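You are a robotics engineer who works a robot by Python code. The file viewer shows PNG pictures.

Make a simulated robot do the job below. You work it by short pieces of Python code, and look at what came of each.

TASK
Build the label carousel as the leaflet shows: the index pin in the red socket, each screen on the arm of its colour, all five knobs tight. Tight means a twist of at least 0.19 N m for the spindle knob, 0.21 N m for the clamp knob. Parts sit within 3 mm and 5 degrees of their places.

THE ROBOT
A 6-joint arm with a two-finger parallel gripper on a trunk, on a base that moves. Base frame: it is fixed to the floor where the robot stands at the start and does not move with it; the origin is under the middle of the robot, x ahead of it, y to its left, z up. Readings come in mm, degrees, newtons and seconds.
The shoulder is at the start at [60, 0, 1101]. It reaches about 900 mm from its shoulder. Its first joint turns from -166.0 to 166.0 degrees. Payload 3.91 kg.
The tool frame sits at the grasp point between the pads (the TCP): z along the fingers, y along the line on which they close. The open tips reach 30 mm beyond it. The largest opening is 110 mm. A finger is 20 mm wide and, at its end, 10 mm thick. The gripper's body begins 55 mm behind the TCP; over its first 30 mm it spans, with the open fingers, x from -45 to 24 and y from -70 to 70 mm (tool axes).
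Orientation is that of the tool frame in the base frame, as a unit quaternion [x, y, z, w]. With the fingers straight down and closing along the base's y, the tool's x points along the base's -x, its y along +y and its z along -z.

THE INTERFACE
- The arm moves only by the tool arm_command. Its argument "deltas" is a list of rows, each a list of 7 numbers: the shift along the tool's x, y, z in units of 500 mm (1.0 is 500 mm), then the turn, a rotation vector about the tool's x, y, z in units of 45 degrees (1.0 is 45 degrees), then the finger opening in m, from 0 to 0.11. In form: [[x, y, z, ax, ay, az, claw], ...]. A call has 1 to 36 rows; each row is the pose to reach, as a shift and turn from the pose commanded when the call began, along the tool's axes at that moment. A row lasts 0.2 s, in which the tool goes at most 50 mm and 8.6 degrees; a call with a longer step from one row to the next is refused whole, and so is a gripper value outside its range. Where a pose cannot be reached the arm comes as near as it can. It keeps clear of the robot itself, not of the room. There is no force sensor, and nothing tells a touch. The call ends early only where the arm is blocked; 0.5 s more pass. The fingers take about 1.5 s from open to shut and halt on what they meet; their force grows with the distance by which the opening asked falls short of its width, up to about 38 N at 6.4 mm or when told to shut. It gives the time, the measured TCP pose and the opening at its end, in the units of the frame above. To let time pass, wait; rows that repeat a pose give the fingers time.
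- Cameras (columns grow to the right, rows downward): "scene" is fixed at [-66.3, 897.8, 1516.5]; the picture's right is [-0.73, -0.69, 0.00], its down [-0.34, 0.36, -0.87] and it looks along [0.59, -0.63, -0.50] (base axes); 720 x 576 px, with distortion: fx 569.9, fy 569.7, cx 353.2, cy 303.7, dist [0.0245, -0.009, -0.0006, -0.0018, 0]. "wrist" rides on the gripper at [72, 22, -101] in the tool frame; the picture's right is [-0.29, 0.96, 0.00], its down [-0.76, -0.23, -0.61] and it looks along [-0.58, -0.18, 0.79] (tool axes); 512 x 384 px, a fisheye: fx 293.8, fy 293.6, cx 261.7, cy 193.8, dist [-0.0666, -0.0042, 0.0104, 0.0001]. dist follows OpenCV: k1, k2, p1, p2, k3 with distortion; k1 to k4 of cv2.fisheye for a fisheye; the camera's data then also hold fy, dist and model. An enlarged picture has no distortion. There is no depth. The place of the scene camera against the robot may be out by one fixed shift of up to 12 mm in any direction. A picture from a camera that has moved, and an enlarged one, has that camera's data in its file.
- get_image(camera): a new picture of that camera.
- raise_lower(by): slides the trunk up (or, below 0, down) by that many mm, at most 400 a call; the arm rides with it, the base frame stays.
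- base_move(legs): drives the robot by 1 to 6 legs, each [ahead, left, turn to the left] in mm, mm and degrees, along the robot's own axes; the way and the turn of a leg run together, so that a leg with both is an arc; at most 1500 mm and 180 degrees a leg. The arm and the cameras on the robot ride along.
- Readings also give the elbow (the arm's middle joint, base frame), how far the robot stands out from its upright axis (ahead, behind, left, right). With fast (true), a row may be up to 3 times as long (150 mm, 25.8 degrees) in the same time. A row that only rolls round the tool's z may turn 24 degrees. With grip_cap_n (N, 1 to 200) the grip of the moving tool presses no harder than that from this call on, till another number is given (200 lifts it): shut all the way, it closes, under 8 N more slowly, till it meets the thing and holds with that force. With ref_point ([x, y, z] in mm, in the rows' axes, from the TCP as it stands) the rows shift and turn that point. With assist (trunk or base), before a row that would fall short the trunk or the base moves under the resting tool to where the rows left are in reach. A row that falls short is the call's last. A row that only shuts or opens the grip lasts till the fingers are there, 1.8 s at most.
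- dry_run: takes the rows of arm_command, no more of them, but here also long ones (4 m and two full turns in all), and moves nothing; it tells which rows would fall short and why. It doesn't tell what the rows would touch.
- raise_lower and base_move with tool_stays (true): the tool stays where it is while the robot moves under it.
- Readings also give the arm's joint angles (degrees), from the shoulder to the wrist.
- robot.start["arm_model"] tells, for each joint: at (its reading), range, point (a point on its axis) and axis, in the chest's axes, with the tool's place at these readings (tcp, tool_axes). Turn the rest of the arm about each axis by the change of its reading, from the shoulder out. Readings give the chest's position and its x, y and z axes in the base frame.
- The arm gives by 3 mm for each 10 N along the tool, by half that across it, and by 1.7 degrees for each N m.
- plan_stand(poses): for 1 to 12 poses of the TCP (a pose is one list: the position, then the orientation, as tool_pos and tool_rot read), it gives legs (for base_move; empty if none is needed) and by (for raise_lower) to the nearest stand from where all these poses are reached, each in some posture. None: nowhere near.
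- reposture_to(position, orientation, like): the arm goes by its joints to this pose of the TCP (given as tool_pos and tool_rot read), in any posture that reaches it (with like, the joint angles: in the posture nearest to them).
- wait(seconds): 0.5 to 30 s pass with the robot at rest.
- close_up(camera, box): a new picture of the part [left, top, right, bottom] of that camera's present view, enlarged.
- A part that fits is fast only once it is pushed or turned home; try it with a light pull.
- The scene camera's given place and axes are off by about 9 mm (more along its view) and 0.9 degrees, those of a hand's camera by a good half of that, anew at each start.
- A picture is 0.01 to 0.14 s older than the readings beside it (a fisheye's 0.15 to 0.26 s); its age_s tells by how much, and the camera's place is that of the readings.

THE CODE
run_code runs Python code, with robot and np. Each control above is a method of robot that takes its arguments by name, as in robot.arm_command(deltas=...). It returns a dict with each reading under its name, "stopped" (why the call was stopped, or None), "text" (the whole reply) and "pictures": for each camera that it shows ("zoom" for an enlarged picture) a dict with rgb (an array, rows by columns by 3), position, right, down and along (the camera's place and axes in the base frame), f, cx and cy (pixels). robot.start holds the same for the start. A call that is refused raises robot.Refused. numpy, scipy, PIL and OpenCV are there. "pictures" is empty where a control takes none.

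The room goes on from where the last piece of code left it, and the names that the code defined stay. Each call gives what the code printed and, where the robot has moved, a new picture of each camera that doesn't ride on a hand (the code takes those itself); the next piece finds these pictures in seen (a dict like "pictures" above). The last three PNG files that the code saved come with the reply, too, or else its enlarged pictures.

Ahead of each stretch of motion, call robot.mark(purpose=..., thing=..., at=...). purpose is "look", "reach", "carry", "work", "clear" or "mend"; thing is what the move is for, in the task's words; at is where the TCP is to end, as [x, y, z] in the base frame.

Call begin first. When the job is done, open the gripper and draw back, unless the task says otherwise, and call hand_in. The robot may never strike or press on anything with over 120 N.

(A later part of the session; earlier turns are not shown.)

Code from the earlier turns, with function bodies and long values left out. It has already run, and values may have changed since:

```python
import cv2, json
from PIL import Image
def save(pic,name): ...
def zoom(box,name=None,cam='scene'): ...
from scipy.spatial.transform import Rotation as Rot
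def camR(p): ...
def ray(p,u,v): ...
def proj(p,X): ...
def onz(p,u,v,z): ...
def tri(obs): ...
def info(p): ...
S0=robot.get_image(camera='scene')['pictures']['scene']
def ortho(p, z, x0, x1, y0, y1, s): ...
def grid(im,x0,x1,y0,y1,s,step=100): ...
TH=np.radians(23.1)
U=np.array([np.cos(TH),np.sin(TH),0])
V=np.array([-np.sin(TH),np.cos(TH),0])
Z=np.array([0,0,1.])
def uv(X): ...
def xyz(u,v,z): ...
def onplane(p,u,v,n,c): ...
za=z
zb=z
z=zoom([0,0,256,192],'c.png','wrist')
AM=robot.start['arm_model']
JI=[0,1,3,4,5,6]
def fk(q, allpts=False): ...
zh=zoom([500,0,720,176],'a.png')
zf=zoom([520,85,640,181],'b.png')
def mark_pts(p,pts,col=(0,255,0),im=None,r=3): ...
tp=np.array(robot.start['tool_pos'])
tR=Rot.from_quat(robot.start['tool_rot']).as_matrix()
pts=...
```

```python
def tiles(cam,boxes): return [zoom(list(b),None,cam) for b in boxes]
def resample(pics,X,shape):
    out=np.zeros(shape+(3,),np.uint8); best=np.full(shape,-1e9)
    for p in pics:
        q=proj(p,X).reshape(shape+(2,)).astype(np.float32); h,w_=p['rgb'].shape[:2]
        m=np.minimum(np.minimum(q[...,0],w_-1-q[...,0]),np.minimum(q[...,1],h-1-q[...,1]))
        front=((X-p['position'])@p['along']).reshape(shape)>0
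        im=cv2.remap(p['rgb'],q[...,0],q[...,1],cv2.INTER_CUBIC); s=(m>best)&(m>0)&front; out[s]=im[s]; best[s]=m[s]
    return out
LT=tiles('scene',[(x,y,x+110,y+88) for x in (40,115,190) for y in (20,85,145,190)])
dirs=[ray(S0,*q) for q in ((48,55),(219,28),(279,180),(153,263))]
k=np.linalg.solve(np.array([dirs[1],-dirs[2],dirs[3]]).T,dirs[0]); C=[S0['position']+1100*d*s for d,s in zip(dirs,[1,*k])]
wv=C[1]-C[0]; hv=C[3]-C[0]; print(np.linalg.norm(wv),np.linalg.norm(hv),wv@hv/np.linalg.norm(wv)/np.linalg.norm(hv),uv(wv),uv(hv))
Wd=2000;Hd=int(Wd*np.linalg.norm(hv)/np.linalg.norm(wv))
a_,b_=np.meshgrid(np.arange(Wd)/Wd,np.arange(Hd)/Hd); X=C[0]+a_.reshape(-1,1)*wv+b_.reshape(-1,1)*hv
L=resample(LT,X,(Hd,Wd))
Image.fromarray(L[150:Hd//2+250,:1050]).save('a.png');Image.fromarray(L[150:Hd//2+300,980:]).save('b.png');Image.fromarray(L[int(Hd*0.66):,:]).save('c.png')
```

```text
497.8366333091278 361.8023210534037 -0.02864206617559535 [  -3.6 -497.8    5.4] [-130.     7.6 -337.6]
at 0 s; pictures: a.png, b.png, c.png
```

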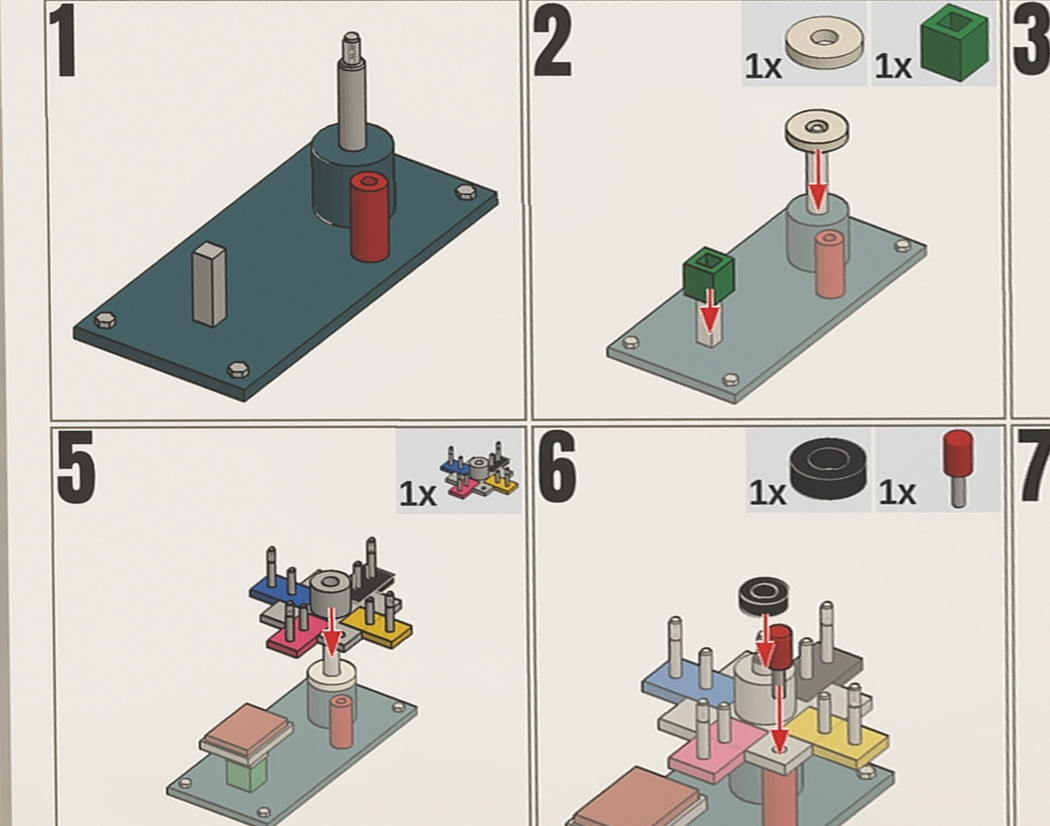

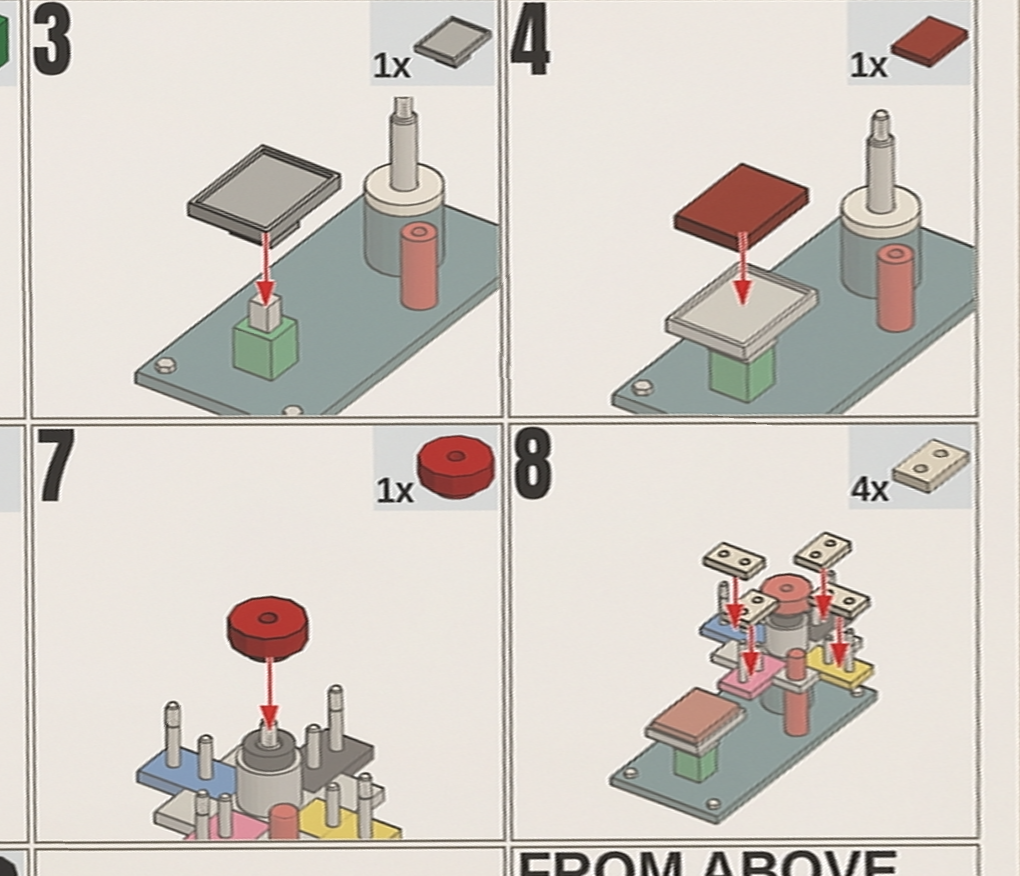

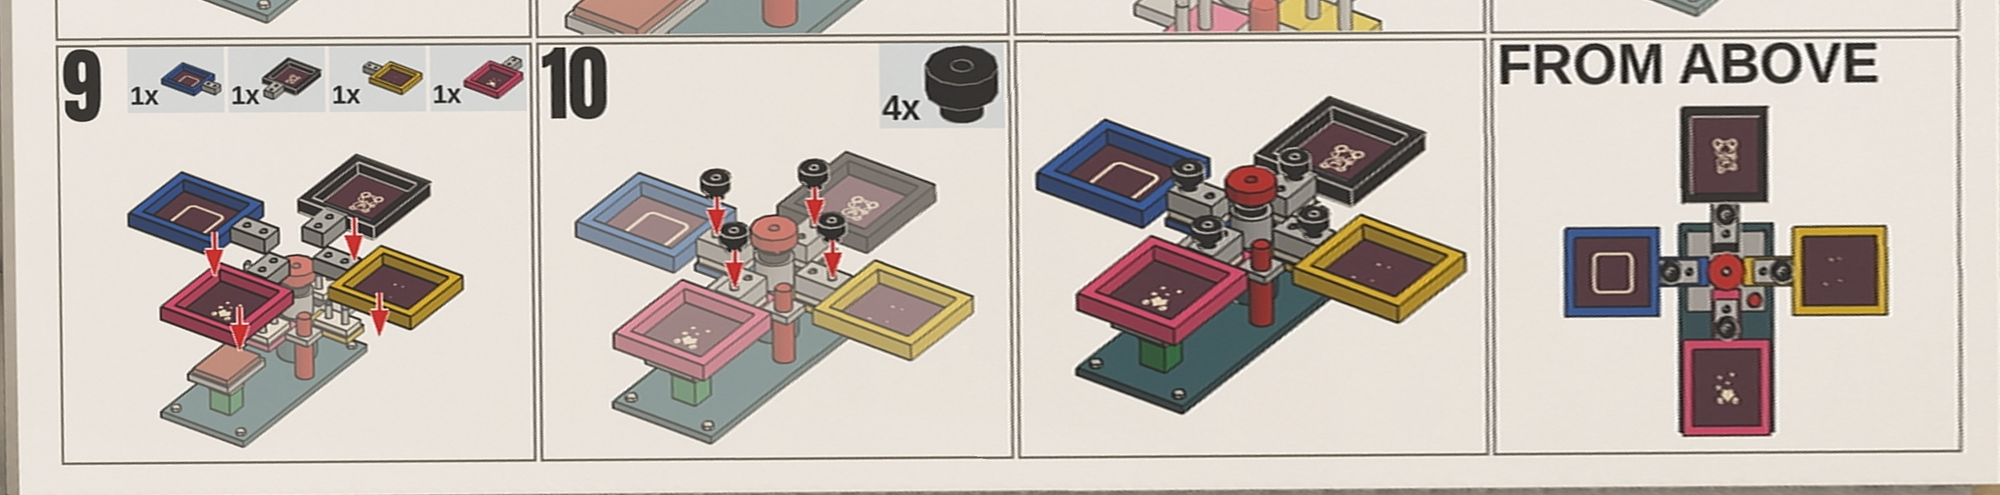

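```python
from scipy.optimize import least_squares
import pickle
ST0=tiles('scene',[(x,y,x+120,y+96) for (x,y) in [(255,215),(335,240),(255,265),(330,290),(180,285),(250,320),(320,330),(140,345),(260,360),(85,405),(230,440),(270,460),(130,410)]])
ZF0=zf
WT0=tiles('wrist',[(x,y,x+110,y+110) for (x,y) in [(400,10),(400,90),(330,90),(280,140),(190,170),(340,150),(75,155),(350,100)]])
R0=robot.start
def toolR(xdir,lean=0.,leandir=None):
    # xdir: azimuth (deg, from U) of the tool's +x (camera side) ; lean>0: fingers point away from the camera side
    a=np.radians(xdir); x=np.cos(a)*U+np.sin(a)*V; z=-Z; y=np.cross(z,x)
    R=np.array([x,y,z]).T
    return R@Rot.from_rotvec([0,-np.radians(lean),0]).as_matrix()
RNG=np.array(AM['range'])
def ik(P,R,chestP,chestR,q0):
    Pc=chestR.T@(P-chestP);Rc=chestR.T@R
    def f(x):
        q=np.zeros(7);q[JI]=x;p,r=fk(q)
        return np.r_[(p-Pc)/100,Rot.from_matrix(r@Rc.T).as_rotvec()*3]
    s=least_squares(f,np.array(q0,float)[JI],method='lm',x_scale=30,max_nfev=300)
    q=np.zeros(7);q[JI]=s.x
    return q,np.linalg.norm(s.fun[:3])*100
def inr(q): return bool(np.all(q[JI]>RNG[JI,0]+1)&np.all(q[JI]<RNG[JI,1]-1))
tests={'washer':(939,-505,888,150,25),'knob4':(842,-516,895,150,0),'redknob':(911,-260,890,170,30),'redknob2':(911,-260,890,20,-30),'sp3':(915,-92,885,157,33),'sp3b':(915,-92,885,-23,-33),'sp4':(911,23,885,130,38),'sp4b':(911,23,885,-50,-38),
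'green':(525,-103,895,180,0),'k2':(539,-161,895,180,0),'blue':(860,335,892,180,0),'post':(567,13,920,180,0),'spindle':(717,14,1020,180,0),'spindleL':(717,14,1020,200,25)}
def stand(u,v,z): return xyz(u,v,z),Rot.from_rotvec([0,0,TH]).as_matrix()
for st in [(245,-130,1101),(245,-130,950),(230,-130,1000)]:
    print(st)
    cP,cR=stand(*st)
    for k,(u,v,z,xd,ln) in tests.items():
        az=-np.degrees(np.arctan2(v-st[1],u-st[0]-60)); 
        q,e=ik(xyz(u,v,z),toolR(xd,ln),cP,cR,[az,30,0,80,0,60,((180-xd)-az+180)%360-180])
        print('  ',k,q[JI].round(),round(e,1),inr(q))
```

```text
(245, -130, 1101)
   washer [31. 76. 35.  0. 45. -1.] 0.0 True
   knob4 [36. 76. 30. -0. 74. -6.] 0.0 True
   redknob [12. 58. 75.  4. 17. -6.] 0.0 True
   redknob2 [ 18.  60.  71.  37.  30. 112.] 0.0 True
   sp3 [ -9.  59.  76. -47.  23.  72.] 0.0 True
   sp3b [  -9.   59.   76.  -47.   23. -108.] 0.0 True
   sp4 [-25.  68.  58. -47.  54. 104.] 0.0 True
   sp4b [-25.  68.  58. -47.  54. -76.] 0.0 True
   green [ -7.  30. 134.  -0.  16.   7.] 0.0 True
   k2 [  7.  31. 131.  -0.  18.  -7.] 0.0 True
   blue [-40.  95. -10.  -0.  93.  40.] 14.9 False
   post [-29.  30. 120.  -0.  30.  29.] 0.0 True
   spindle [-19.  32.  90.  -0.  58.  19.] 0.0 True
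   spindleL [-19.  23. 108.   1.  24.  -2.] 0.0 True
(245, -130, 950)
   washer [31. 65. 30.  0. 60. -1.] 0.0 True
   knob4 [36. 67. 21. -0. 92. -6.] 0.0 True
   redknob [12. 43. 72.  2. 35. -4.] 0.0 True
   redknob2 [ 18.  45.  68.  26.  45. 127.] 0.0 True
   sp3 [ -9.  43.  74. -28.  38.  51.] 0.0 True
   sp3b [  -9.   43.   74.  -28.   38. -129.] 0.0 True
   sp4 [-25.  54.  56. -41.  66.  92.] 0.0 True
   sp4b [-25.  54.  56. -41.  66. -88.] 0.0 True
   green [ -7.  -2. 126.  -0.  56.   7.] 0.0 True
   k2 [  7.   1. 123.  -0.  56.  -7.] 0.0 True
   blue [-40.  83. -10.  -0. 103.  40.] 25.1 False
   post [-29.   8. 111.  -0.  61.  29.] 0.0 True
   spindle [-19.  22.  76.  -0.  82.  19.] 0.0 True
   spindleL [-19.  10.  94.   0.  51.  -1.] 0.0 True
(230, -130, 1000)
   washer [30. 71. 27. -0. 57.  0.] 0.0 True
   knob4 [35. 73. 19. -0. 89. -5.] 0.0 True
   redknob [12. 49. 71.  2. 30. -4.] 0.0 True
   redknob2 [ 17.  52.  66.  28.  41. 125.] 0.0 True
   sp3 [ -9.  50.  72. -31.  34.  55.] 0.0 True
   sp3b [  -9.   50.   72.  -31.   34. -125.] 0.0 True
   sp4 [-25.  60.  54. -42.  62.  94.] 0.0 True
   sp4b [-25.  60.  54. -42.  62. -86.] 0.0 True
   green [ -7.   9. 128.  -0.  43.   7.] 0.0 True
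   k2 [  7.  11. 125.  -0.  44.  -7.] 0.0 True
   blue [-39.  87. -10.  -0.  99.  39.] 27.2 False
   post [-27.  16. 113.  -0.  51.  27.] 0.0 True
   spindle [-19.  26.  79.  -0.  75.  19.] 0.0 True
   spindleL [-18.  15.  97.   1.  43.  -2.] 0.0 True
at 0 s; pictures: 059_zoom.png, 060_zoom.png, 061_zoom.png
```

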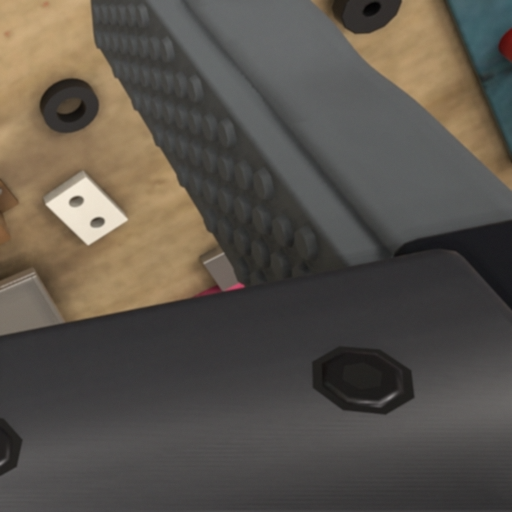

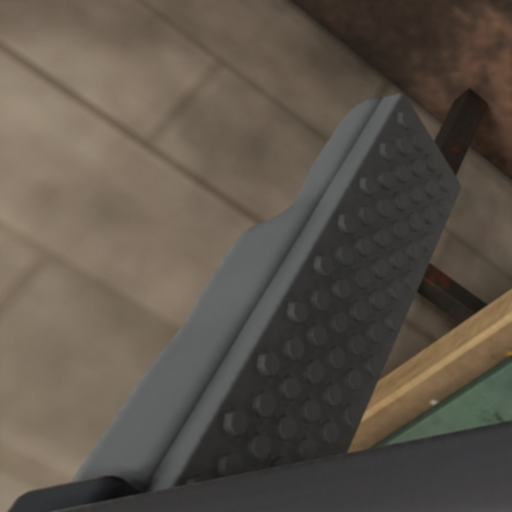

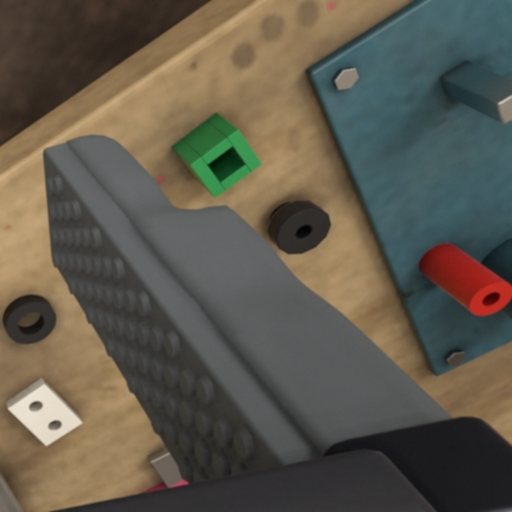

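```python
LOG=[]   # resting views
def pose_of(r): return np.array(r['tool_pos'],float),Rot.from_quat(r['tool_rot']).as_matrix()
def brief(r):
    P,R=pose_of(r); print('t',r['clock'],'uvz',uv(P),'gap',r['finger_gap'],'q',r['joint angles'],'stop',r['stopped'])
WB=[(x,y,x+128,y+128) for y in (0,118) for x in (0,96,192,288,384)]+[(x,200,x+128,328) for x in (0,110,220)]
def scene_hand(P):
    q=proj(S0,P+np.array([0,0,0]))[0]; x=int(np.clip(q[0]-60,0,600)); y=int(np.clip(q[1]-48,0,480)); return zoom([x,y,x+120,y+96])
def blank(): Image.new('RGB',(8,8)).save('z.png')
def record(r,name):
    P,R=pose_of(r)
    e=dict(name=name,r={k:v for k,v in r.items() if k!='pictures'},P=P,R=R,gap=r['finger_gap'])
    e['w']=robot.get_image(camera='wrist')['pictures']['wrist']; e['wt']=tiles('wrist',WB); e['sh']=scene_hand(P); LOG.append(e); return e
def up2(p,name,s=2): Image.fromarray(p['rgb']).resize((p['rgb'].shape[1]*s,p['rgb'].shape[0]*s),Image.LANCZOS).save(name)
e0=record(robot.start,'start')
robot.mark(purpose='reach',thing='white washer',at=[1062,-98,890])
r=robot.raise_lower(by=-120); brief(r); print(r['text'])
e1=record(r,'low')
th=np.radians(23.5); tgt=xyz(243,-120,0)[:2]
M=np.array([[np.sin(th)/th,-(1-np.cos(th))/th],[(1-np.cos(th))/th,np.sin(th)/th]]); al=np.linalg.solve(M,tgt); print(tgt,al)
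r=robot.base_move(legs=[[float(al[0]),float(al[1]),23.5]]); print(r['text'])
e2=record(r,'stand'); up2(e2['w'],'a.png')
```

```text
t 2.0 uvz [ 257.2 -241.6 1131.7] gap 110.1 q [24.1, -1.5, 0.0, 87.7, 0.0, 93.8, -24.1] stop None
clock: 2.0
tool_pos: [331.4, -121.3, 1131.7]
tool_rot: [0.0, 1.0, 0.0, 0.0]
finger_gap: 110.1
joint angles: [24.1, -1.5, 0.0, 87.7, 0.0, 93.8, -24.1]
elbow: [22.8, 15.7, 1342.8]
trunk travel left (down, up): [-421.0, 169.0]
robot x, y, heading: [0.6, 3.7, 0.0]
stands out: [383.0, 296.0, 296.0, 296.0]
chest position: [0.1, -0.4, 981.0]
chest axes: [[1.0, 0.0, -0.0001], [0.0, 1.0, -0.0003], [0.0001, 0.0003, 1.0]]
[270.59707784 -15.04066034] [263.70848584 -70.32223254]
clock: 4.0
tool_pos: [625.6, 15.7, 1131.9]
tool_rot: [-0.212, 0.977, 0.0, 0.0]
finger_gap: 110.1
joint angles: [24.1, -1.5, 0.0, 87.8, 0.0, 93.8, -24.1]
elbow: [290.0, 11.9, 1346.8]
trunk travel left (down, up): [-421.0, 169.0]
robot x, y, heading: [276.0, -14.8, 24.4]
stands out: [382.0, 296.0, 296.0, 296.0]
chest position: [273.3, -11.8, 980.2]
chest axes: [[0.91, 0.4147, 0.0002], [-0.4147, 0.91, -0.0003], [-0.0003, 0.0002, 1.0]]
at 4 s; pictures: scene, a.png
```

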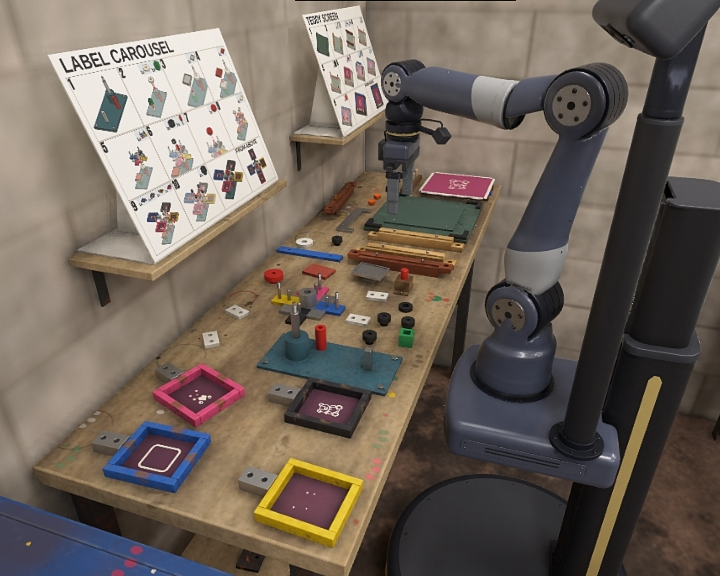

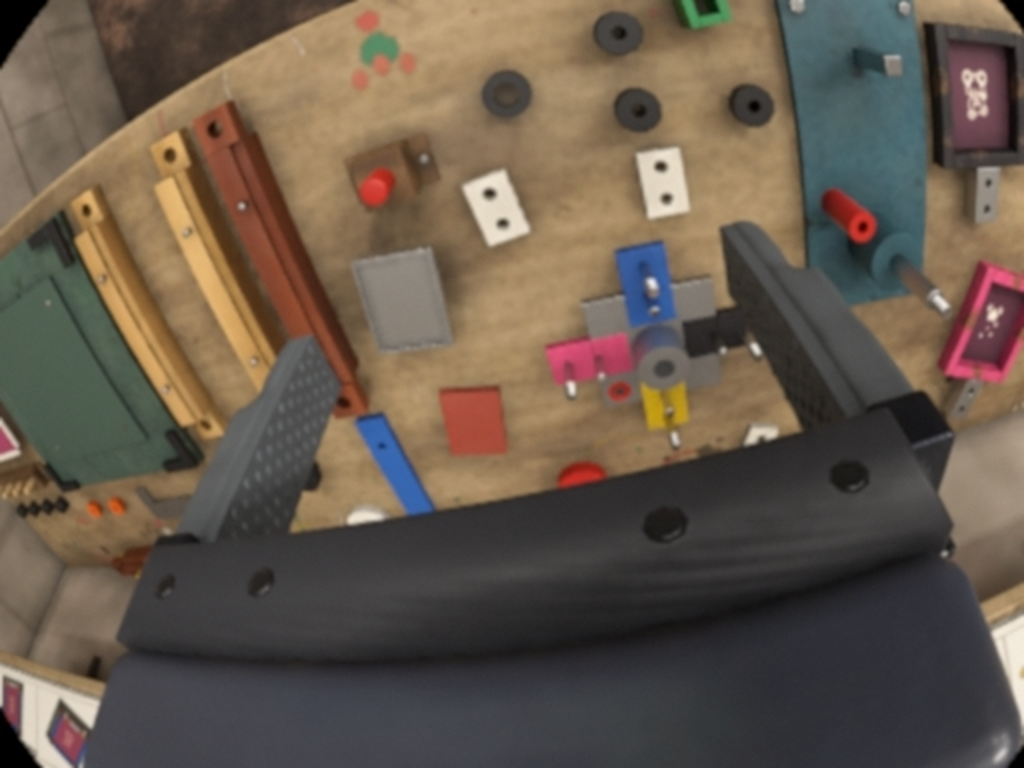

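```python
for e in LOG:
    print(e['r']['tool_pos'],e['r']['tool_rot'],e['w']['position'],e['wt'][0]['position'],(e['R'].T@(e['w']['position']-e['P'])).round(2)); print((e['R'].T@camR(e['w'])).round(4).T)
print([ (t['f'],t['cx'],t['cy']) for t in e2['wt']])
def sheet(ims,cols,name):
    h=max(i.shape[0] for i in ims);w_=max(i.shape[1] for i in ims); rows=(len(ims)+cols-1)//cols
    o=np.zeros((rows*h,cols*w_,3),np.uint8)
    for k,i in enumerate(ims): o[k//cols*h:k//cols*h+i.shape[0],k%cols*w_:k%cols*w_+i.shape[1]]=i
    Image.fromarray(o).save(name)
def orthoUV(pics,z,u0,u1,v0,v1,s):
    H=int((u1-u0)*s);W=int((v1-v0)*s)
    us=u1-(np.arange(H)+.5)/s; vs=v1-(np.arange(W)+.5)/s
    X=np.repeat(us,W)[:,None]*U+np.tile(vs,H)[:,None]*V+z*Z
    return resample(pics,X,(H,W))
Image.fromarray(orthoUV(e2['wt'],857,450,1000,-560,300,1.6)).save('a.png')
Image.fromarray(orthoUV(ST0,857,450,1000,-560,300,1.6)).save('b.png')
save(e2['sh'],'c.png')
```

```text
[332.4, -122.4, 1250.9] [0.0, 1.0, 0.0, 0.0] [ 259.4 -101.3 1353.5] [ 259.4 -101.3 1353.5] [  73.    21.1 -102.6]
[[-2.899e-01  9.571e-01  1.000e-04]
 [-7.595e-01 -2.300e-01 -6.085e-01]
 [-5.824e-01 -1.764e-01  7.935e-01]]
[331.4, -121.3, 1131.7] [0.0, 1.0, 0.0, 0.0] [ 260.7  -99.3 1233.5] [ 260.7  -99.3 1233.5] [  70.7   22.  -101.8]
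[[-2.902e-01  9.570e-01 -6.000e-04]
 [-7.597e-01 -2.309e-01 -6.079e-01]
 [-5.819e-01 -1.760e-01  7.940e-01]]
[625.6, 15.7, 1131.9] [-0.212, 0.977, 0.0, 0.0] [ 551.6    5.3 1233.3] [ 551.6    5.3 1233.3] [  71.66   21.21 -101.4 ]
[[-2.911e-01  9.568e-01  8.000e-04]
 [-7.602e-01 -2.308e-01 -6.073e-01]
 [-5.809e-01 -1.774e-01  7.944e-01]]
[(270.4, 579.6, 579.6), (672.9, 585.2, 666.8), (842.2, 277.6, 704.6), (699.1, -43.9, 672.1), (269.9, -66.9, 578.4), (538.1, 779.7, 293.0), (940.3, 633.2, 302.7), (1119.5, 279.5, 304.9), (978.0, -88.2, 303.4), (590.1, -264.9, 294.6), (450.7, 735.9, 61.7), (902.4, 585.0, -12.6), (1023.6, 164.4, -21.7)]
at 4 s; pictures: a.png, b.png, c.png
```

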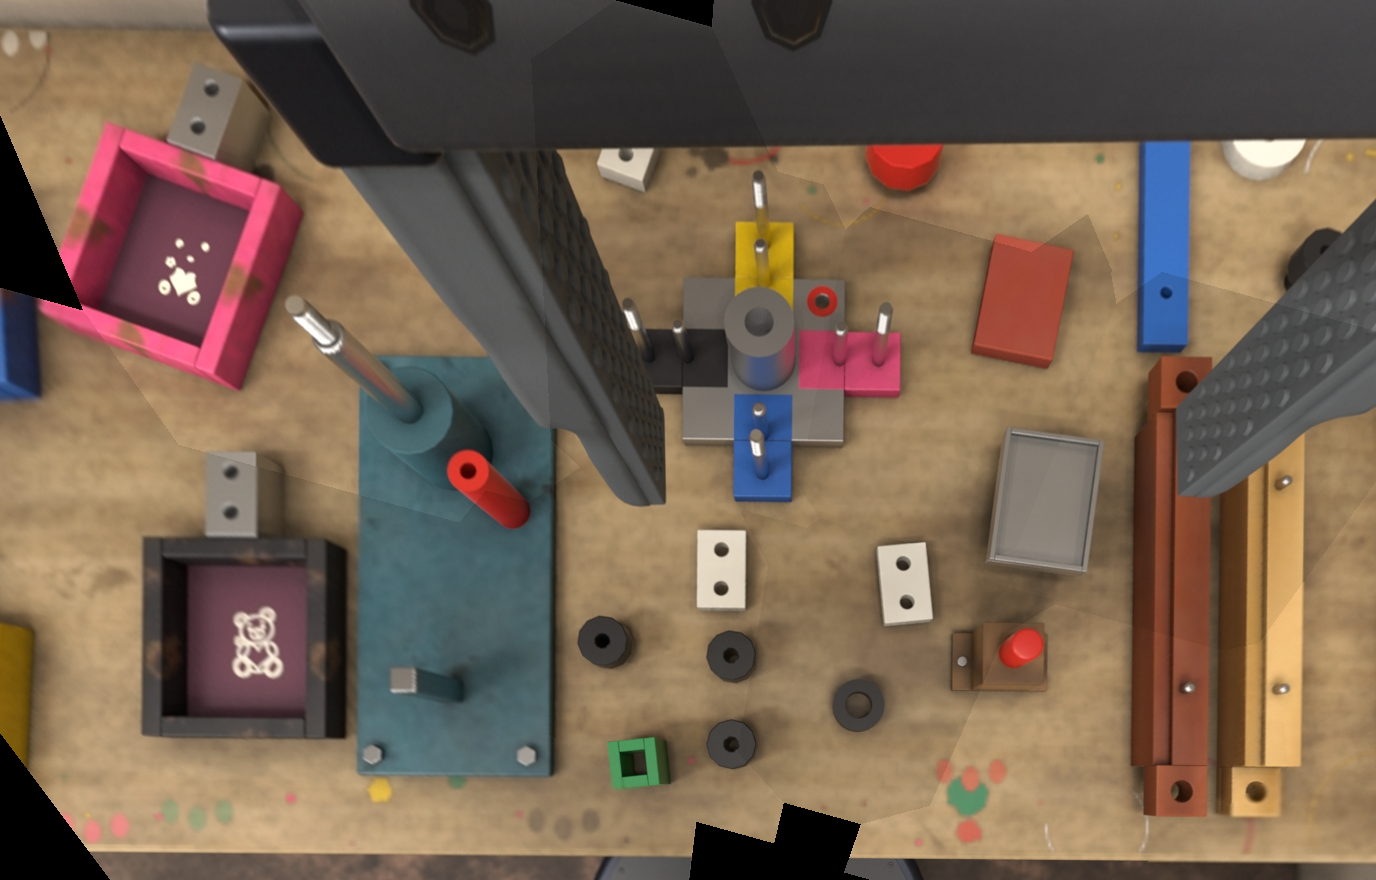

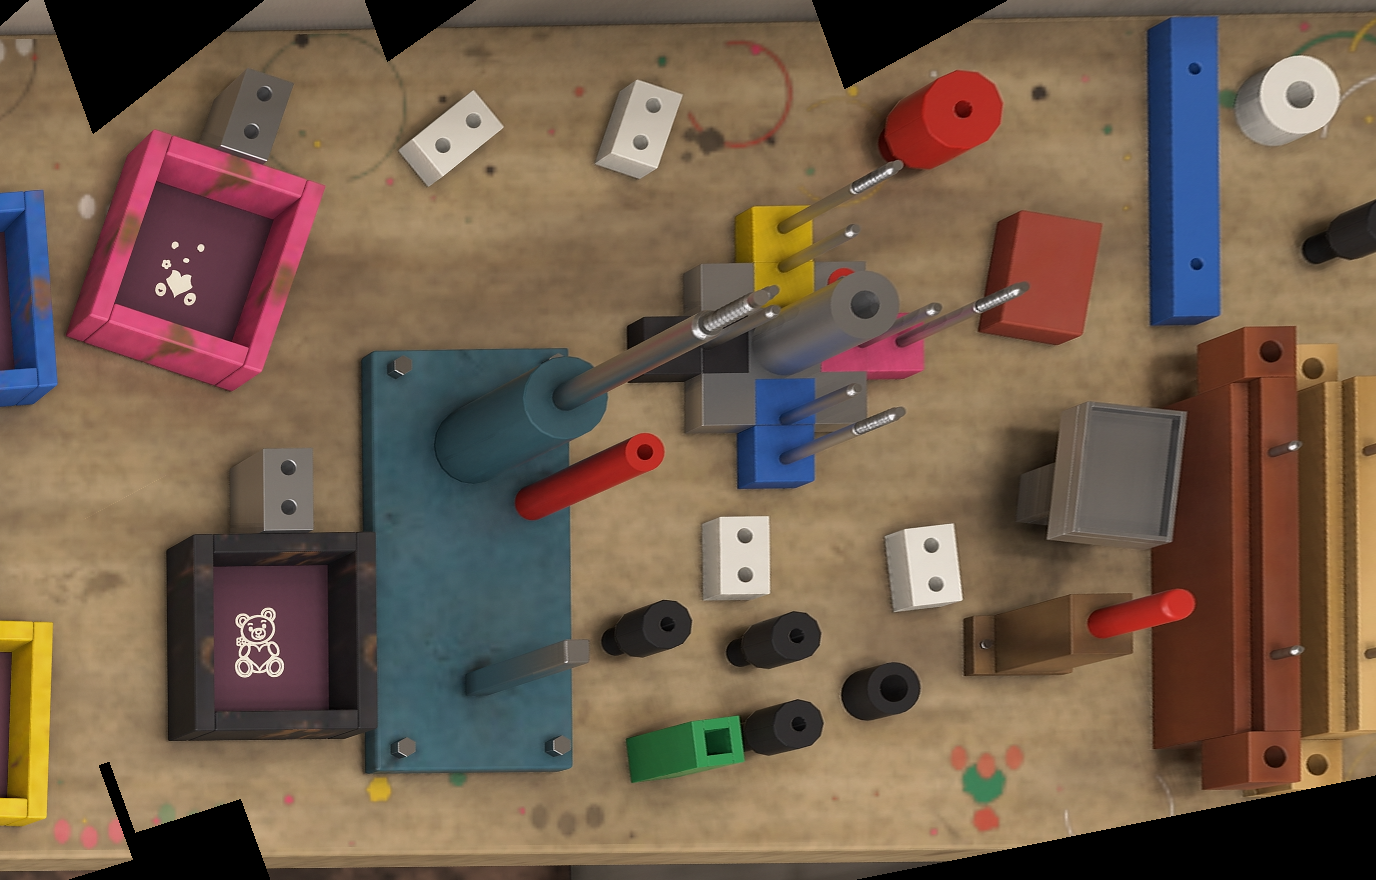

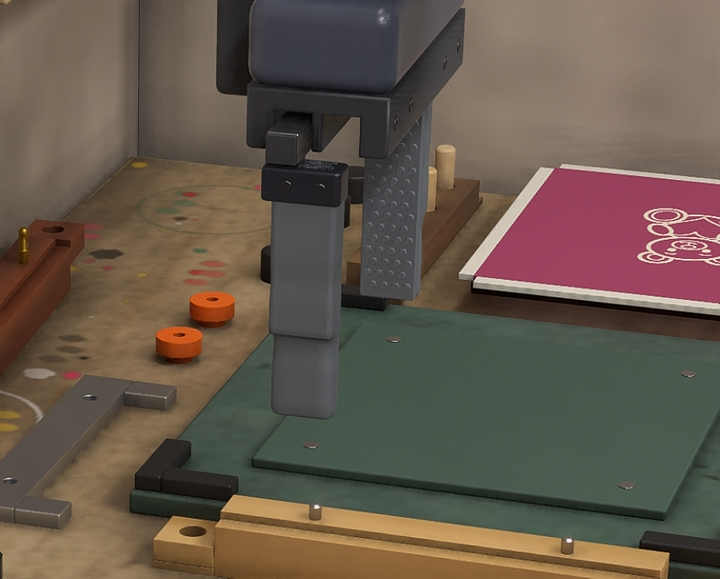

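```python
from scipy import ndimage as ndi
RM0=e0['R'].T@camR(e0['w']); TM0=np.array([71.8,21.5,-101.7])
def given_tool(e):
    R=Rot.from_matrix(camR(e['w'])@RM0.T).as_matrix(); return e['w']['position']-R@TM0,R
CAL=dict(s=np.zeros(6),w=np.zeros(6),odo=np.zeros(3),zT=857.)
def rv(v): return Rot.from_rotvec(np.radians(v)).as_matrix()
def tool_est(e,cal=None,d=None):
    cal=cal or CAL
    P,R=e.get('Pg'),e.get('Rg')
    if P is None: P,R=given_tool(e); e['Pg'],e['Rg']=P,R
    d=e.get('d',np.zeros(6)) if d is None else d
    P=P+d[:3];R=rv(d[3:])@R
    if e['name'] in('start','low'):
        Ro=rv([0,0,cal['odo'][2]]);P=Ro@P+np.r_[cal['odo'][:2],0];R=Ro@R
    return P,R
def wcam(P,R,cal=None):
    cal=cal or CAL
    return P+R@(TM0+cal['w'][:3]),R@rv(cal['w'][3:])@RM0
SP0=S0['position'].copy();SR0=Rot.from_matrix(camR(S0)).as_matrix()
def scam(cal=None):
    cal=cal or CAL
    return SP0+cal['s'][:3],rv(cal['s'][3:])@SR0
def setcam(p,C,R):
    q=dict(p);q['position']=C;q['right'],q['down'],q['along']=R[:,0],R[:,1],R[:,2];return q
def Wv(e,key='wt'):
    C,R=wcam(*tool_est(e)); return [setcam(p,C,R) for p in e[key]]
def Sv(ts):
    C,R=scam(); return [setcam(p,C,R) for p in (ts if isinstance(ts,list) else [ts])]
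def best_tile(view,X):
    X=np.atleast_2d(X);b=None;bs=-1e9
    for p in view:
        if np.any((X-p['position'])@p['along']<=1): continue
        q=proj(p,X);h,w_=p['rgb'].shape[:2]
        m=np.min([q[:,0].min(),w_-1-q[:,0].max(),q[:,1].min(),h-1-q[:,1].max()])
        s=min(m,8)*1000+p['f']*0.1+min(m,100)*0.1
        if s>bs: bs=s;b=p;bm=m
    return (b if b is not None and bm>2 else None)
def patch(view,X,half,s):
    n=int(2*half*s)+1; t=(np.arange(n)-(n-1)/2)/s
    G=X+np.repeat(-t,n)[:,None]*U+np.tile(-t,n)[:,None]*V
    p=best_tile(view,X+np.array([a*U+b*V for a in(-half,half) for b in(-half,half)]))
    if p is None: return None
    sc=p['f']/np.linalg.norm(X-p['position'])
    q=proj(p,G).reshape(n,n,2).astype(np.float32)
    return cv2.remap(p['rgb'],q[...,0],q[...,1],cv2.INTER_CUBIC)
def hp(im,s):
    im=np.log(im.astype(np.float32)+20); return cv2.GaussianBlur(im,(0,0),0.6*s)-cv2.GaussianBlur(im,(0,0),6*s)
def match(ref,view,X,half,srch,s=3):
    b=patch(view,X,half+srch,s)
    if b is None: return None
    m=cv2.matchTemplate(hp(b,s),hp(ref,s),cv2.TM_CCOEFF_NORMED); i,j=np.unravel_index(m.argmax(),m.shape)
    if min(i,j)<1 or i>m.shape[0]-2 or j>m.shape[1]-2: return None
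    f=lambda a,b,c:0.5*(a-c)/(a-2*b+c)
    di=i+f(*m[i-1:i+2,j])-(m.shape[0]-1)/2;dj=j+f(*m[i,j-1:j+2])-(m.shape[1]-1)/2
    return X-di/s*U-dj/s*V,float(m.max())
def camdir(view,X):
    p=view[0];d=(X-p['position'])@camR(p);return d/np.linalg.norm(d)
spots=[(379,790,14),(563,822,28),(196,815,28),(291,798,10),(968,780,26),(968,830,12),(1099,159,10),(712,165,12),(812,190,10),(22,45,16),(258,642,24),(182,275,22),(1050,835,12),(1145,835,12),(100,828,20),(919,843,9),(519,815,8)]
SPOT=[(1000-r_/1.6,300-c/1.6,h) for c,r_,h in spots]
OBS=[];LM={}
views={'s':Sv(ST0),0:Wv(e0),1:Wv(e1),2:Wv(e2)}
for n,(u,v,h) in enumerate(SPOT):
    X=xyz(u,v,857);ref=patch(views[2],X,h,3)
    if ref is None: print(n,'noref');continue
    o=[(2,camdir(views[2],X))];txt=''
    for k in('s',0,1):
        m=match(ref,views[k],X,h,16)
        if m: txt+=' %s %s %.2f'%(k,uv(m[0]-X)[:2],m[1])
        if m and m[1]>0.72: o.append((k,camdir(views[k],m[0])))
    print(n,round(u),round(v),txt)
    if len(o)>1: LM['sp%d'%n]=dict(X=X,plane=n not in(10,11)); OBS+=[('sp%d'%n,k,d) for k,d in o]
sheet([e0['sh']['rgb'],e1['sh']['rgb']],2,'a.png')
```

```text
0 506 63  s [0.5 0.1] 0.78 0 [-2.   0.2] 0.78 1 [-0.8  0.1] 0.75
1 486 -52  s [-5.9 -1.2] 0.61 0 [-3.   0.2] 0.71
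2 491 178  0 [-3.4  0.5] 0.77 1 [-2.1  0.6] 0.80
3 501 118  0 [-1.7  0.7] 0.94 1 [-0.3  0.7] 0.96
4 512 -305  0 [-2.  -1.4] 0.98 1 [-1.6 -0.5] 0.98
5 481 -305  0 [-1.7 -1.6] 0.95 1 [-1.2 -0.6] 0.95
6 901 -387 
7 897 -145  s [9.6 2.7] 0.85 0 [ 8.8 14. ] 0.36
8 881 -208  s [11.4  1.3] 0.93
9 972 286 
10 599 139  s [-0.1 -0.9] 0.88 0 [-0.   0.5] 0.93 1 [2. 1.] 0.95
11 828 186  s [-1.1  2.5] 0.92
12 478 -356  0 [-2.2 -2. ] 0.97 1 [-1.9 -0.7] 0.98
13 478 -416  0 [-3.1 -2.5] 0.76 1 [-2.9 -0.8] 0.78
14 noref
15 473 -274  0 [-1.5 -1.3] 0.85 1 [-1.1 -0.5] 0.86
16 491 -24  s [ 2.  -1.9] 0.89 0 [-1.7  0.2] 0.90 1 [-0.8  0.3] 0.90
at 4 s; pictures: a.png
```

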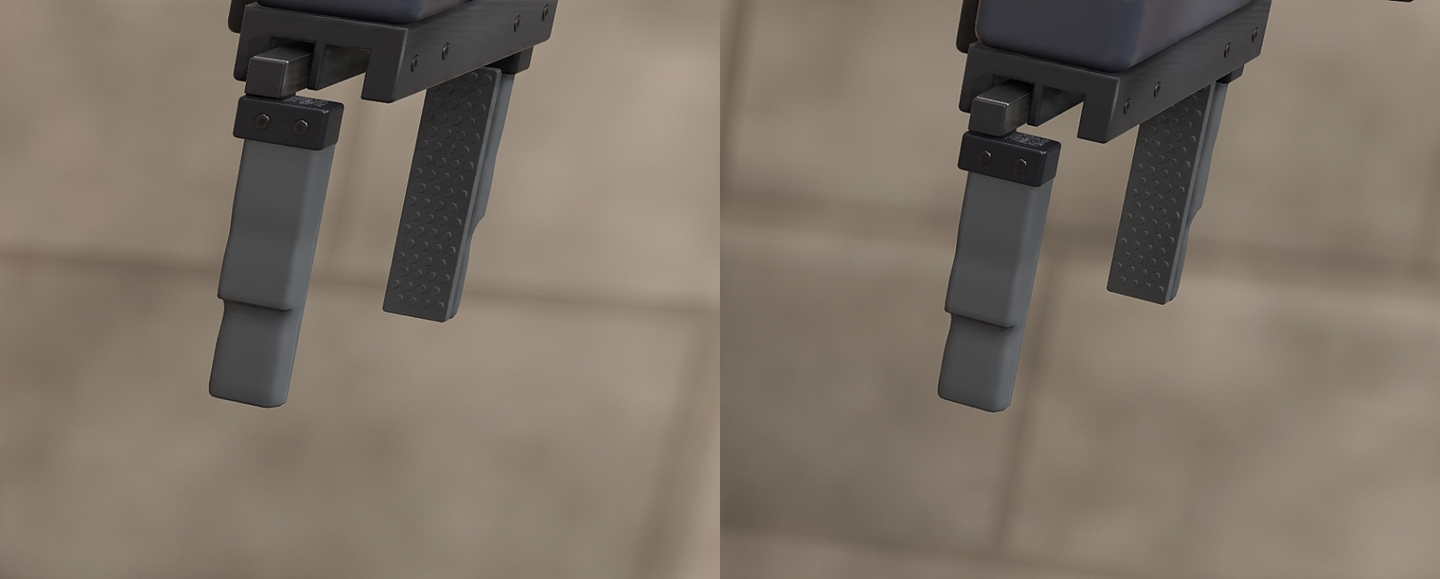

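```python
def patch(view,X,half,s):
    n=int(2*half*s)+1; t=(np.arange(n)-(n-1)/2)/s
    G=X+np.repeat(-t,n)[:,None]*U+np.tile(-t,n)[:,None]*V
    p=best_tile(view,X+np.array([a*U+b*V for a in(-half,half) for b in(-half,half)]))
    if p is None:
        if best_tile(view,X) is None: return None
        return resample(view,G,(n,n))
    q=proj(p,G).reshape(n,n,2).astype(np.float32)
    return cv2.remap(p['rgb'],q[...,0],q[...,1],cv2.INTER_CUBIC)
def edge_search(p,q,nrm,srch,pol=0):
    # q,nrm: Nx2 pixels ; returns offset along the normal and strength
    t=np.arange(-srch,srch+.01,0.5); im=p.get('_f')
    if im is None: im=cv2.GaussianBlur(np.sqrt(p['rgb'].astype(np.float32)),(0,0),0.8)
    tg=np.c_[-nrm[:,1],nrm[:,0]];acc=0
    for k in(-1.5,0,1.5):
        g=(q[:,None,:]+t[None,:,None]*nrm[:,None,:]+k*tg[:,None,:]).astype(np.float32)
        acc=acc+cv2.remap(im,g[...,0],g[...,1],cv2.INTER_LINEAR,borderMode=cv2.BORDER_REPLICATE)/3
    d=np.gradient(acc,axis=1)*2
    g=np.linalg.norm(d,axis=2)
    if pol: g=g*(np.sign(d.sum(2))==pol)
    gw=g*np.exp(-0.5*(t/(0.8*srch))**2); i=np.clip(gw.argmax(1),1,len(t)-2); n=np.arange(len(q))
    a,b,c=g[n,i-1],g[n,i],g[n,i+1]; den=a-2*b+c; off=np.clip(np.where(den<-1e-6,0.5*(a-c)/np.minimum(den,-1e-6),0),-1,1)
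    return t[i]+off*0.5,b
def circ(C,r,n=40,a0=0,a1=360,R=None):
    a=np.radians(a0+(a1-a0)*(np.arange(n)+.5)/n); e1_,e2_=(U,V) if R is None else (R[:,0],R[:,1])
    return C+r*(np.cos(a)[:,None]*e1_+np.sin(a)[:,None]*e2_), -np.sin(a)[:,None]*e1_+np.cos(a)[:,None]*e2_
def seg(A,B,n=10,m=0.1):
    t=np.linspace(m,1-m,n)[:,None];d=(B-A)/np.linalg.norm(B-A);return A+t*(B-A),np.tile(d,(n,1))
def efit(model,x0,vs,sig,srch=(2.5,1.2,0.7),thr=0.15,draw=None,scale=0.3):
    # model(x,k,C)-> list of (pts,tangents) for view k whose camera is at C; srch in mm
    x=np.array(x0,float);x0=x.copy();sig=np.array(sig,float)
    tl=[]
    for k,v in enumerate(vs):
        cs=model(x,k,v[0]['position']);row=[]
        for P,T in cs: row.append(best_tile(v,P))
        tl.append(row)
    for s in srch:
        data=[]
        for k,v in enumerate(vs):
            for j,(P,T) in enumerate(model(x,k,v[0]['position'])):
                p=tl[k][j]
                if p is None: continue
                if '_f' not in p: p['_f']=cv2.GaussianBlur(np.sqrt(p['rgb'].astype(np.float32)),(0,0),0.8)
                q=proj(p,P);t=proj(p,P+0.05*T)-q;t/=np.linalg.norm(t,axis=1)[:,None];nr=np.c_[-t[:,1],t[:,0]]
                sc=p['f']/((P.mean(0)-p['position'])@p['along'])
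                o,st=edge_search(p,q,nr,max(2.,s*sc))
                wgt=np.clip(st/(3*thr),0,1)*(st>thr)
                data.append((k,j,p,q+o[:,None]*nr,nr,wgt,sc))
        def f(x):
            ms={k:model(x,k,v[0]['position']) for k,v in enumerate(vs)}
            return np.concatenate([((proj(p,ms[k][j][0])-e)*nr).sum(1)*wgt/max(sc*scale,0.6) for k,j,p,e,nr,wgt,sc in data]+[np.zeros(0)])
        def ff(x):
            r_=f(x); c=max(0.5,s/scale/3); return np.r_[np.sign(r_)*c*np.sqrt(np.log1p((r_/c)**2)),(x-x0)/sig]
        sol=least_squares(ff,x,x_scale=np.minimum(sig,1),max_nfev=25);x=sol.x
    if not data: return x,dict(n=0,inl=0,rms=9)
    rr=f(x);ww=np.concatenate([d[5] for d in data]);ok=(ww>0)&(np.abs(rr)<1.2*np.maximum(ww,1e-3))
    out=dict(n=len(ww),inl=round(float(ok.mean()),2),rms=round(float(np.sqrt(np.mean(rr[ok]**2))*scale),2) if ok.any() else 9)
    if draw: show(lambda k,C:model(x,k,C),vs,draw)
    return x,out
def lookat(view,Xc,half,n=560):
    C=view[0]['position'];a=Xc-C;D=np.linalg.norm(a);a/=D;rt=np.cross(view[0]['down'],a);rt/=np.linalg.norm(rt);dn=np.cross(a,rt)
    p=dict(position=C,right=rt,down=dn,along=a,f=n/2/half*D,cx=(n-1)/2,cy=(n-1)/2)
    t=(np.arange(n)-(n-1)/2)/(n/2)*half;G=Xc+np.tile(t,n)[:,None]*rt+np.repeat(t,n)[:,None]*dn
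    b=best_tile(view,G[[0,n-1,-n,-1]]); p['rgb']=resample([b] if b is not None else view,G,(n,n));return p
def show(mod,vs,name,half=None,n=560,cols=3,gain=1.0):
    ims=[]
    for k,v in enumerate(vs):
        cs=mod(k,v[0]['position'])
        if not cs: continue
        P=np.concatenate([c[0] for c in cs]);c=(P.max(0)+P.min(0))/2
        p=lookat(v,c,half or np.linalg.norm(P-c,axis=1).max()*1.15+5,n);im=(255*(p['rgb']/255.)**(1/gain)).astype(np.uint8)
        for q in proj(p,P): cv2.circle(im,(int(q[0]*16),int(q[1]*16)),18,(0,255,0),-1,cv2.LINE_AA,4)
        ims.append(im)
    sheet(ims,min(cols,len(ims)),name)
def o2x(c,r_): return xyz(1000-r_/1.6,300-c/1.6,857)
def tri2(A,Ca,B,Cb):
    M=np.zeros((3,3));b=np.zeros(3)
    for X,C in((A,Ca),(B,Cb)):
        d=(X-C)/np.linalg.norm(X-C);m=np.eye(3)-np.outer(d,d);M+=m;b+=m@C
    return np.linalg.solve(M,b)
holes={'socket':((468,471),(645,452),11),'hub':((759,321),(864,304),8.5),'sp2a':((721,550),(745,536),4.6),'sp2b':((721,589),(745,574),4.6),'sp1a':((903,564),(931,545),4.6),'sp1b':((907,602),(936,584),4.6),
'tka':((231,472),(288,467),4.6),'tkb':((231,513),(288,507),4.6),'tpa':((211,89),(264,93),4.6),'tpb':((198,127),(251,131),4.6),'bar':((1166,293),(1196,264),4),'br1':((1186,381),(1270,351),6.5),'br2':((1182,791),(1274,756),6.5),'tan':((1256,792),(1317,764),6.5),
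'k1':((731,655),(797,636),4.5),'k2':((731,744),(798,724),4.5),'k3':((602,641),(668,624),4.5)}
OBS=[];LM={}
for n,(u,v,h) in enumerate(SPOT):
    X=xyz(u,v,857);ref=patch(views[2],X,h,3)
    if ref is None: continue
    o=[(2,camdir(views[2],X))]
    for k in('s',0,1):
        m=match(ref,views[k],X,h,16)
        if m and m[1]>0.75: o.append((k,camdir(views[k],m[0])))
    if len(o)>1: LM['sp%d'%n]=dict(X=X,plane=n not in(10,11)); OBS+=[('sp%d'%n,k,d) for k,d in o]
    print(n,[k for k,d in o],end='; ')
print()
for nm,(a,b,r_) in holes.items():
    A,B=o2x(*a),o2x(*b);X=tri2(A,views[2][0]['position'],B,SP0);LM[nm]=dict(X=X,plane=False);txt=''
    for k in(2,'s',0,1):
        C=views[k][0]['position'];G=B if k=='s' else A
        X0=C+(G-C)*(X[2]-C[2])/(G[2]-C[2]) if k in(2,'s') else Xw+xyz(-1.5,0,0)
        x,o=efit(lambda x,k_,C:[circ(X0+x[0]*U+x[1]*V,x[2])],[0,0,r_],[views[k]],[5,5,0.5],thr=0.08)
        Xk=X0+x[0]*U+x[1]*V
        if k==2: Xw=Xk
        txt+=' | %s r%.1f %s'%(k,x[2],o['inl'])
        if o['inl']>0.75 and abs(x[2]-r_)<1: OBS.append((nm,k,camdir(views[k],Xk)))
    print(nm,uv(X),txt)
blank()
```

```text
0 [2, 's', 0, 1]; 1 [2]; 2 [2, 0, 1]; 3 [2, 's', 0, 1]; 4 [2, 's', 0, 1]; 5 [2, 's', 0, 1]; 6 [2]; 7 [2, 's']; 8 [2, 's']; 9 [2]; 10 [2, 's', 0, 1]; 11 [2, 's']; 12 [2, 0, 1]; 13 [2, 0, 1]; 14 [2]; 15 [2, 's', 0, 1]; 16 [2, 's', 0, 1]; 
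socket [679.9 -23.3 911.2]  | 2 r11.2 0.9 | s r11.0 0.95 | 0 r11.4 0.97 | 1 r11.3 0.95
hub [ 777.2 -177.6  892.3]  | 2 r8.2 1.0 | s r8.4 1.0 | 0 r8.5 0.0 | 1 r7.7 0.55
sp2a [ 656.6 -151.4  865.2]  | 2 r4.3 1.0 | s r4.6 1.0 | 0 r5.0 0.33 | 1 r3.2 0.62
sp2b [ 632.9 -151.4  865.3]  | 2 r4.3 1.0 | s r4.6 1.0 | 0 r4.8 0.3 | 1 r4.7 0.47
sp1a [ 648.7 -262.7  867. ]  | 2 r4.3 1.0 | s r4.5 1.0 | 0 r4.2 1.0 | 1 r4.6 0.0
sp1b [ 624.8 -264.9  867.9]  | 2 r4.3 1.0 | s r4.5 1.0 | 0 r4.2 1.0 | 1 r4.6 0.03
tka [696.7 139.2 874.1]  | 2 r4.1 1.0 | s r4.5 1.0 | 0 r3.8 1.0 | 1 r4.6 0
tkb [672.3 139.2 874.1]  | 2 r3.6 1.0 | s r4.5 1.0 | 0 r3.9 1.0 | 1 r3.8 1.0
tpa [926.2 152.2 872.8]  | 2 r3.7 1.0 | s r4.4 1.0 | 0 r3.7 1.0 | 1 r4.6 0
tpb [903.3 160.  872.7]  | 2 r3.8 1.0 | s r4.4 1.0 | 0 r3.8 1.0 | 1 r4.6 0
bar [ 821.5 -428.1  862.4]  | 2 r3.4 1.0 | s r3.6 1.0 | 0 r2.2 0.6 | 1 r3.6 0.55
br1 [ 749.7 -424.7  887.3]  | 2 r6.0 0.93 | s r6.4 1.0 | 0 r6.7 0.45 | 1 r6.3 0.17
br2 [ 509.3 -412.2  899.1]  | 2 r6.1 1.0 | s r6.4 1.0 | 0 r5.4 0.47 | 1 r6.4 0.25
tan [ 508.7 -461.3  887.8]  | 2 r5.9 1.0 | s r6.3 1.0 | 0 r5.9 0.6 | 1 r6.5 0.0
k1 [ 588.3 -159.8  880.7]  | 2 r4.5 0.97 | s r4.2 1.0 | 0 r7.3 0.42 | 1 r6.9 0.55
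k2 [ 535.6 -160.   881.4]  | 2 r4.5 1.0 | s r4.2 1.0 | 0 r4.6 0.3 | 1 r4.8 0.28
k3 [596.5 -83.8 879.5]  | 2 r4.2 1.0 | s r4.2 1.0 | 0 r3.6 1.0 | 1 r3.7 1.0
at 4 s; pictures: z.png
```

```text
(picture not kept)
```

```python
def pxdir(p,u,v): d=ray(p,u,v)@camR(p); return d/np.linalg.norm(d)
# finger observations: (camera, log index, sx, sy, gap, on-edge-only, direction)
FO=[('s',0,-1,-1,110.1,0,pxdir(e0['sh'],383,311)),('s',0,1,-1,110.1,0,pxdir(e0['sh'],444,320)),('s',1,-1,-1,110.1,0,pxdir(e1['sh'],387,291)),('s',1,1,-1,110.1,0,pxdir(e1['sh'],444,303)),
('s',2,-1,-1,110.1,0,pxdir(e2['sh'],360,293)),('s',2,1,-1,110.1,0,pxdir(e2['sh'],412,299)),
('w',0,1,-1,110.1,0,pxdir(WT0[6],401,94)),('w',0,-1,-1,110.1,0,pxdir(WT0[6],460,185)),('w',0,1,1,110.1,0,pxdir(WT0[7],45,152)),('w',0,-1,1,110.1,0,pxdir(WT0[7],54,262)),
('w',0,1,-1,110.1,1,pxdir(WT0[6],183,483)),('w',0,-1,-1,110.1,1,pxdir(WT0[6],348,453)),('w',0,-1,1,110.1,1,pxdir(WT0[7],190,480))]
CAL['fg']=np.array([10.,30.,0.])
def perp(d):
    a=np.cross(d,[0,1,0]);a/=np.linalg.norm(a);return np.array([a,np.cross(d,a)])
def BA(verbose=True,sp=0.5,sr=0.08):
    names=sorted({o[0] for o in OBS});ks=sorted({o[1] for o in OBS if o[1]!='s'}|{f[1] for f in FO});ni={n:i for i,n in enumerate(names)};ki={k:i for i,k in enumerate(ks)}
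    x0=np.r_[CAL['s'],CAL['w'],CAL['odo'],CAL['zT'],CAL['fg'],np.concatenate([LOG[k].get('d',np.zeros(6)) for k in ks]),np.concatenate([LM[n]['X'] for n in names])]
    li=np.array([ni[o[0]] for o in OBS]);ci=np.array([len(ks) if o[1]=='s' else ki[o[1]] for o in OBS]);PP=np.array([perp(o[2]) for o in OBS]);pl=np.array([LM[n]['plane'] for n in names])
    def un(x): return dict(s=x[:6],w=x[6:12],odo=x[12:15],zT=x[15],fg=x[16:19]),x[19:19+6*len(ks)].reshape(-1,6),x[19+6*len(ks):].reshape(-1,3)
    def f(x,parts=False):
        cal,D,X=un(x);tp=[tool_est(LOG[k],cal,D[i]) for i,k in enumerate(ks)];cams=[wcam(*t,cal) for t in tp]+[scam(cal)]
        Cs=np.array([c[0] for c in cams]);Rs=np.array([c[1] for c in cams])
        c=np.einsum('ni,nij->nj',X[li]-Cs[ci],Rs[ci]);ro=np.einsum('nkj,nj->nk',PP,c);dist=np.linalg.norm(c,axis=1)
        sg=np.where(ci==len(ks),0.3,0.1+dist*0.0004)[:,None]
        rf=[]
        for cam,k,sx,sy,g,ed,d in FO:
            t=np.array([sx*cal['fg'][0],sy*(g/2+cal['fg'][2]),cal['fg'][1]])
            if cam=='s': P,R=tp[ki[k]];C,Rc=cams[-1]
            else: P,R=np.zeros(3),np.eye(3);C,Rc=wcam(P,R,cal)
            cc=(P+R@t-C)@Rc
            if ed: n=np.cross(d,R[:,2]@Rc);rf+=[cc@n/np.linalg.norm(n),0]
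            else: rf+=list(perp(d)@cc)
        rf=np.array(rf)
        if parts: return ro,rf.reshape(-1,2)
        rb=lambda r_:np.sign(r_)*2*np.sqrt(np.log1p((r_/2)**2))
        return np.r_[rb((ro/sg).ravel()),rb(rf/0.3),cal['s']/[10,10,10,.8,.8,.8],cal['w']/[4,4,4,.5,.5,.5],cal['odo']/[2,2,.2],(cal['fg']-[10,30,0])/[.7,.7,.5],(D/[sp,sp,sp,sr,sr,sr]).ravel(),(X[pl,2]-cal['zT'])/0.1]
    s=least_squares(f,x0,x_scale='jac',max_nfev=40);cal,D,X=un(s.x);CAL.update(cal)
    for i,k in enumerate(ks): LOG[k]['d']=D[i]
    for n in names: LM[n]['X']=X[ni[n]]
    ro,rf=f(s.x,True);sd=np.sqrt(np.diag(np.linalg.pinv(s.jac.T@s.jac)))
    if verbose:
        print({k:np.round(v,2).tolist() for k,v in CAL.items()});print('sd',sd[:19].round(2));print('D',dict(zip(ks,D.round(2).tolist())))
        print('rms',np.sqrt((ro**2).mean()).round(2),'bad',[(o[0],o[1],r_.round(1).tolist()) for o,r_ in zip(OBS,ro) if np.abs(r_).max()>0.8]);print('fing',rf.round(1).tolist())
BA()
for n in holes: print(n,uv(LM[n]['X']))
```

```text
{'s': [1.82, 2.7, 2.36, 0.57, 0.17, -0.47], 'w': [-1.02, 2.08, 2.49, 0.29, 0.04, -0.5], 'odo': [-0.95, -1.1, -0.09], 'zT': 848.41, 'fg': [9.49, 29.94, 0.21]}
sd [3.39 3.71 1.84 0.05 0.04 0.14 0.36 0.33 0.87 0.07 0.07 0.14 1.19 1.23
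 0.09 1.38 0.11 0.69 0.26]
D {0: [0.71, 0.47, -0.35, 0.04, 0.03, -0.0], 1: [-0.77, -0.54, 0.11, -0.07, 0.04, 0.0], 2: [0.05, 0.06, 0.23, 0.01, -0.04, 0.0]}
rms 0.15 bad [('sp2', 2, [-0.4, 1.3])]
fing [[-0.3, 0.3], [-0.1, -0.4], [0.1, 0.2], [0.4, -0.5], [0.2, 0.1], [0.2, 0.3], [-0.3, 0.2], [-0.1, -0.1], [-0.1, 0.1], [0.0, 0.2], [-0.3, 0.0], [-0.2, 0.0], [-0.2, 0.0]]
socket [678.7 -20.1 904.7]
hub [ 775.3 -174.9  886.2]
sp2a [ 656.5 -149.6  855.9]
sp2b [ 632.3 -149.6  856. ]
sp1a [ 649.  -263.   855.9]
sp1b [ 625.  -265.6  855.9]
tka [695.  142.8 868.4]
tkb [670.8 142.6 868.1]
tpa [923.1 155.4 868.7]
tpb [900.3 163.4 868.7]
bar [ 820.5 -426.3  855.3]
br1 [ 749.9 -425.8  877.7]
br2 [ 508.5 -424.7  878.3]
tan [ 508.5 -479.8  863.2]
k1 [ 587.5 -158.1  870.3]
k2 [ 534.3 -158.8  870.4]
k3 [595.6 -81.1 870.5]
at 4 s; pictures: none, as the robot has not moved
```

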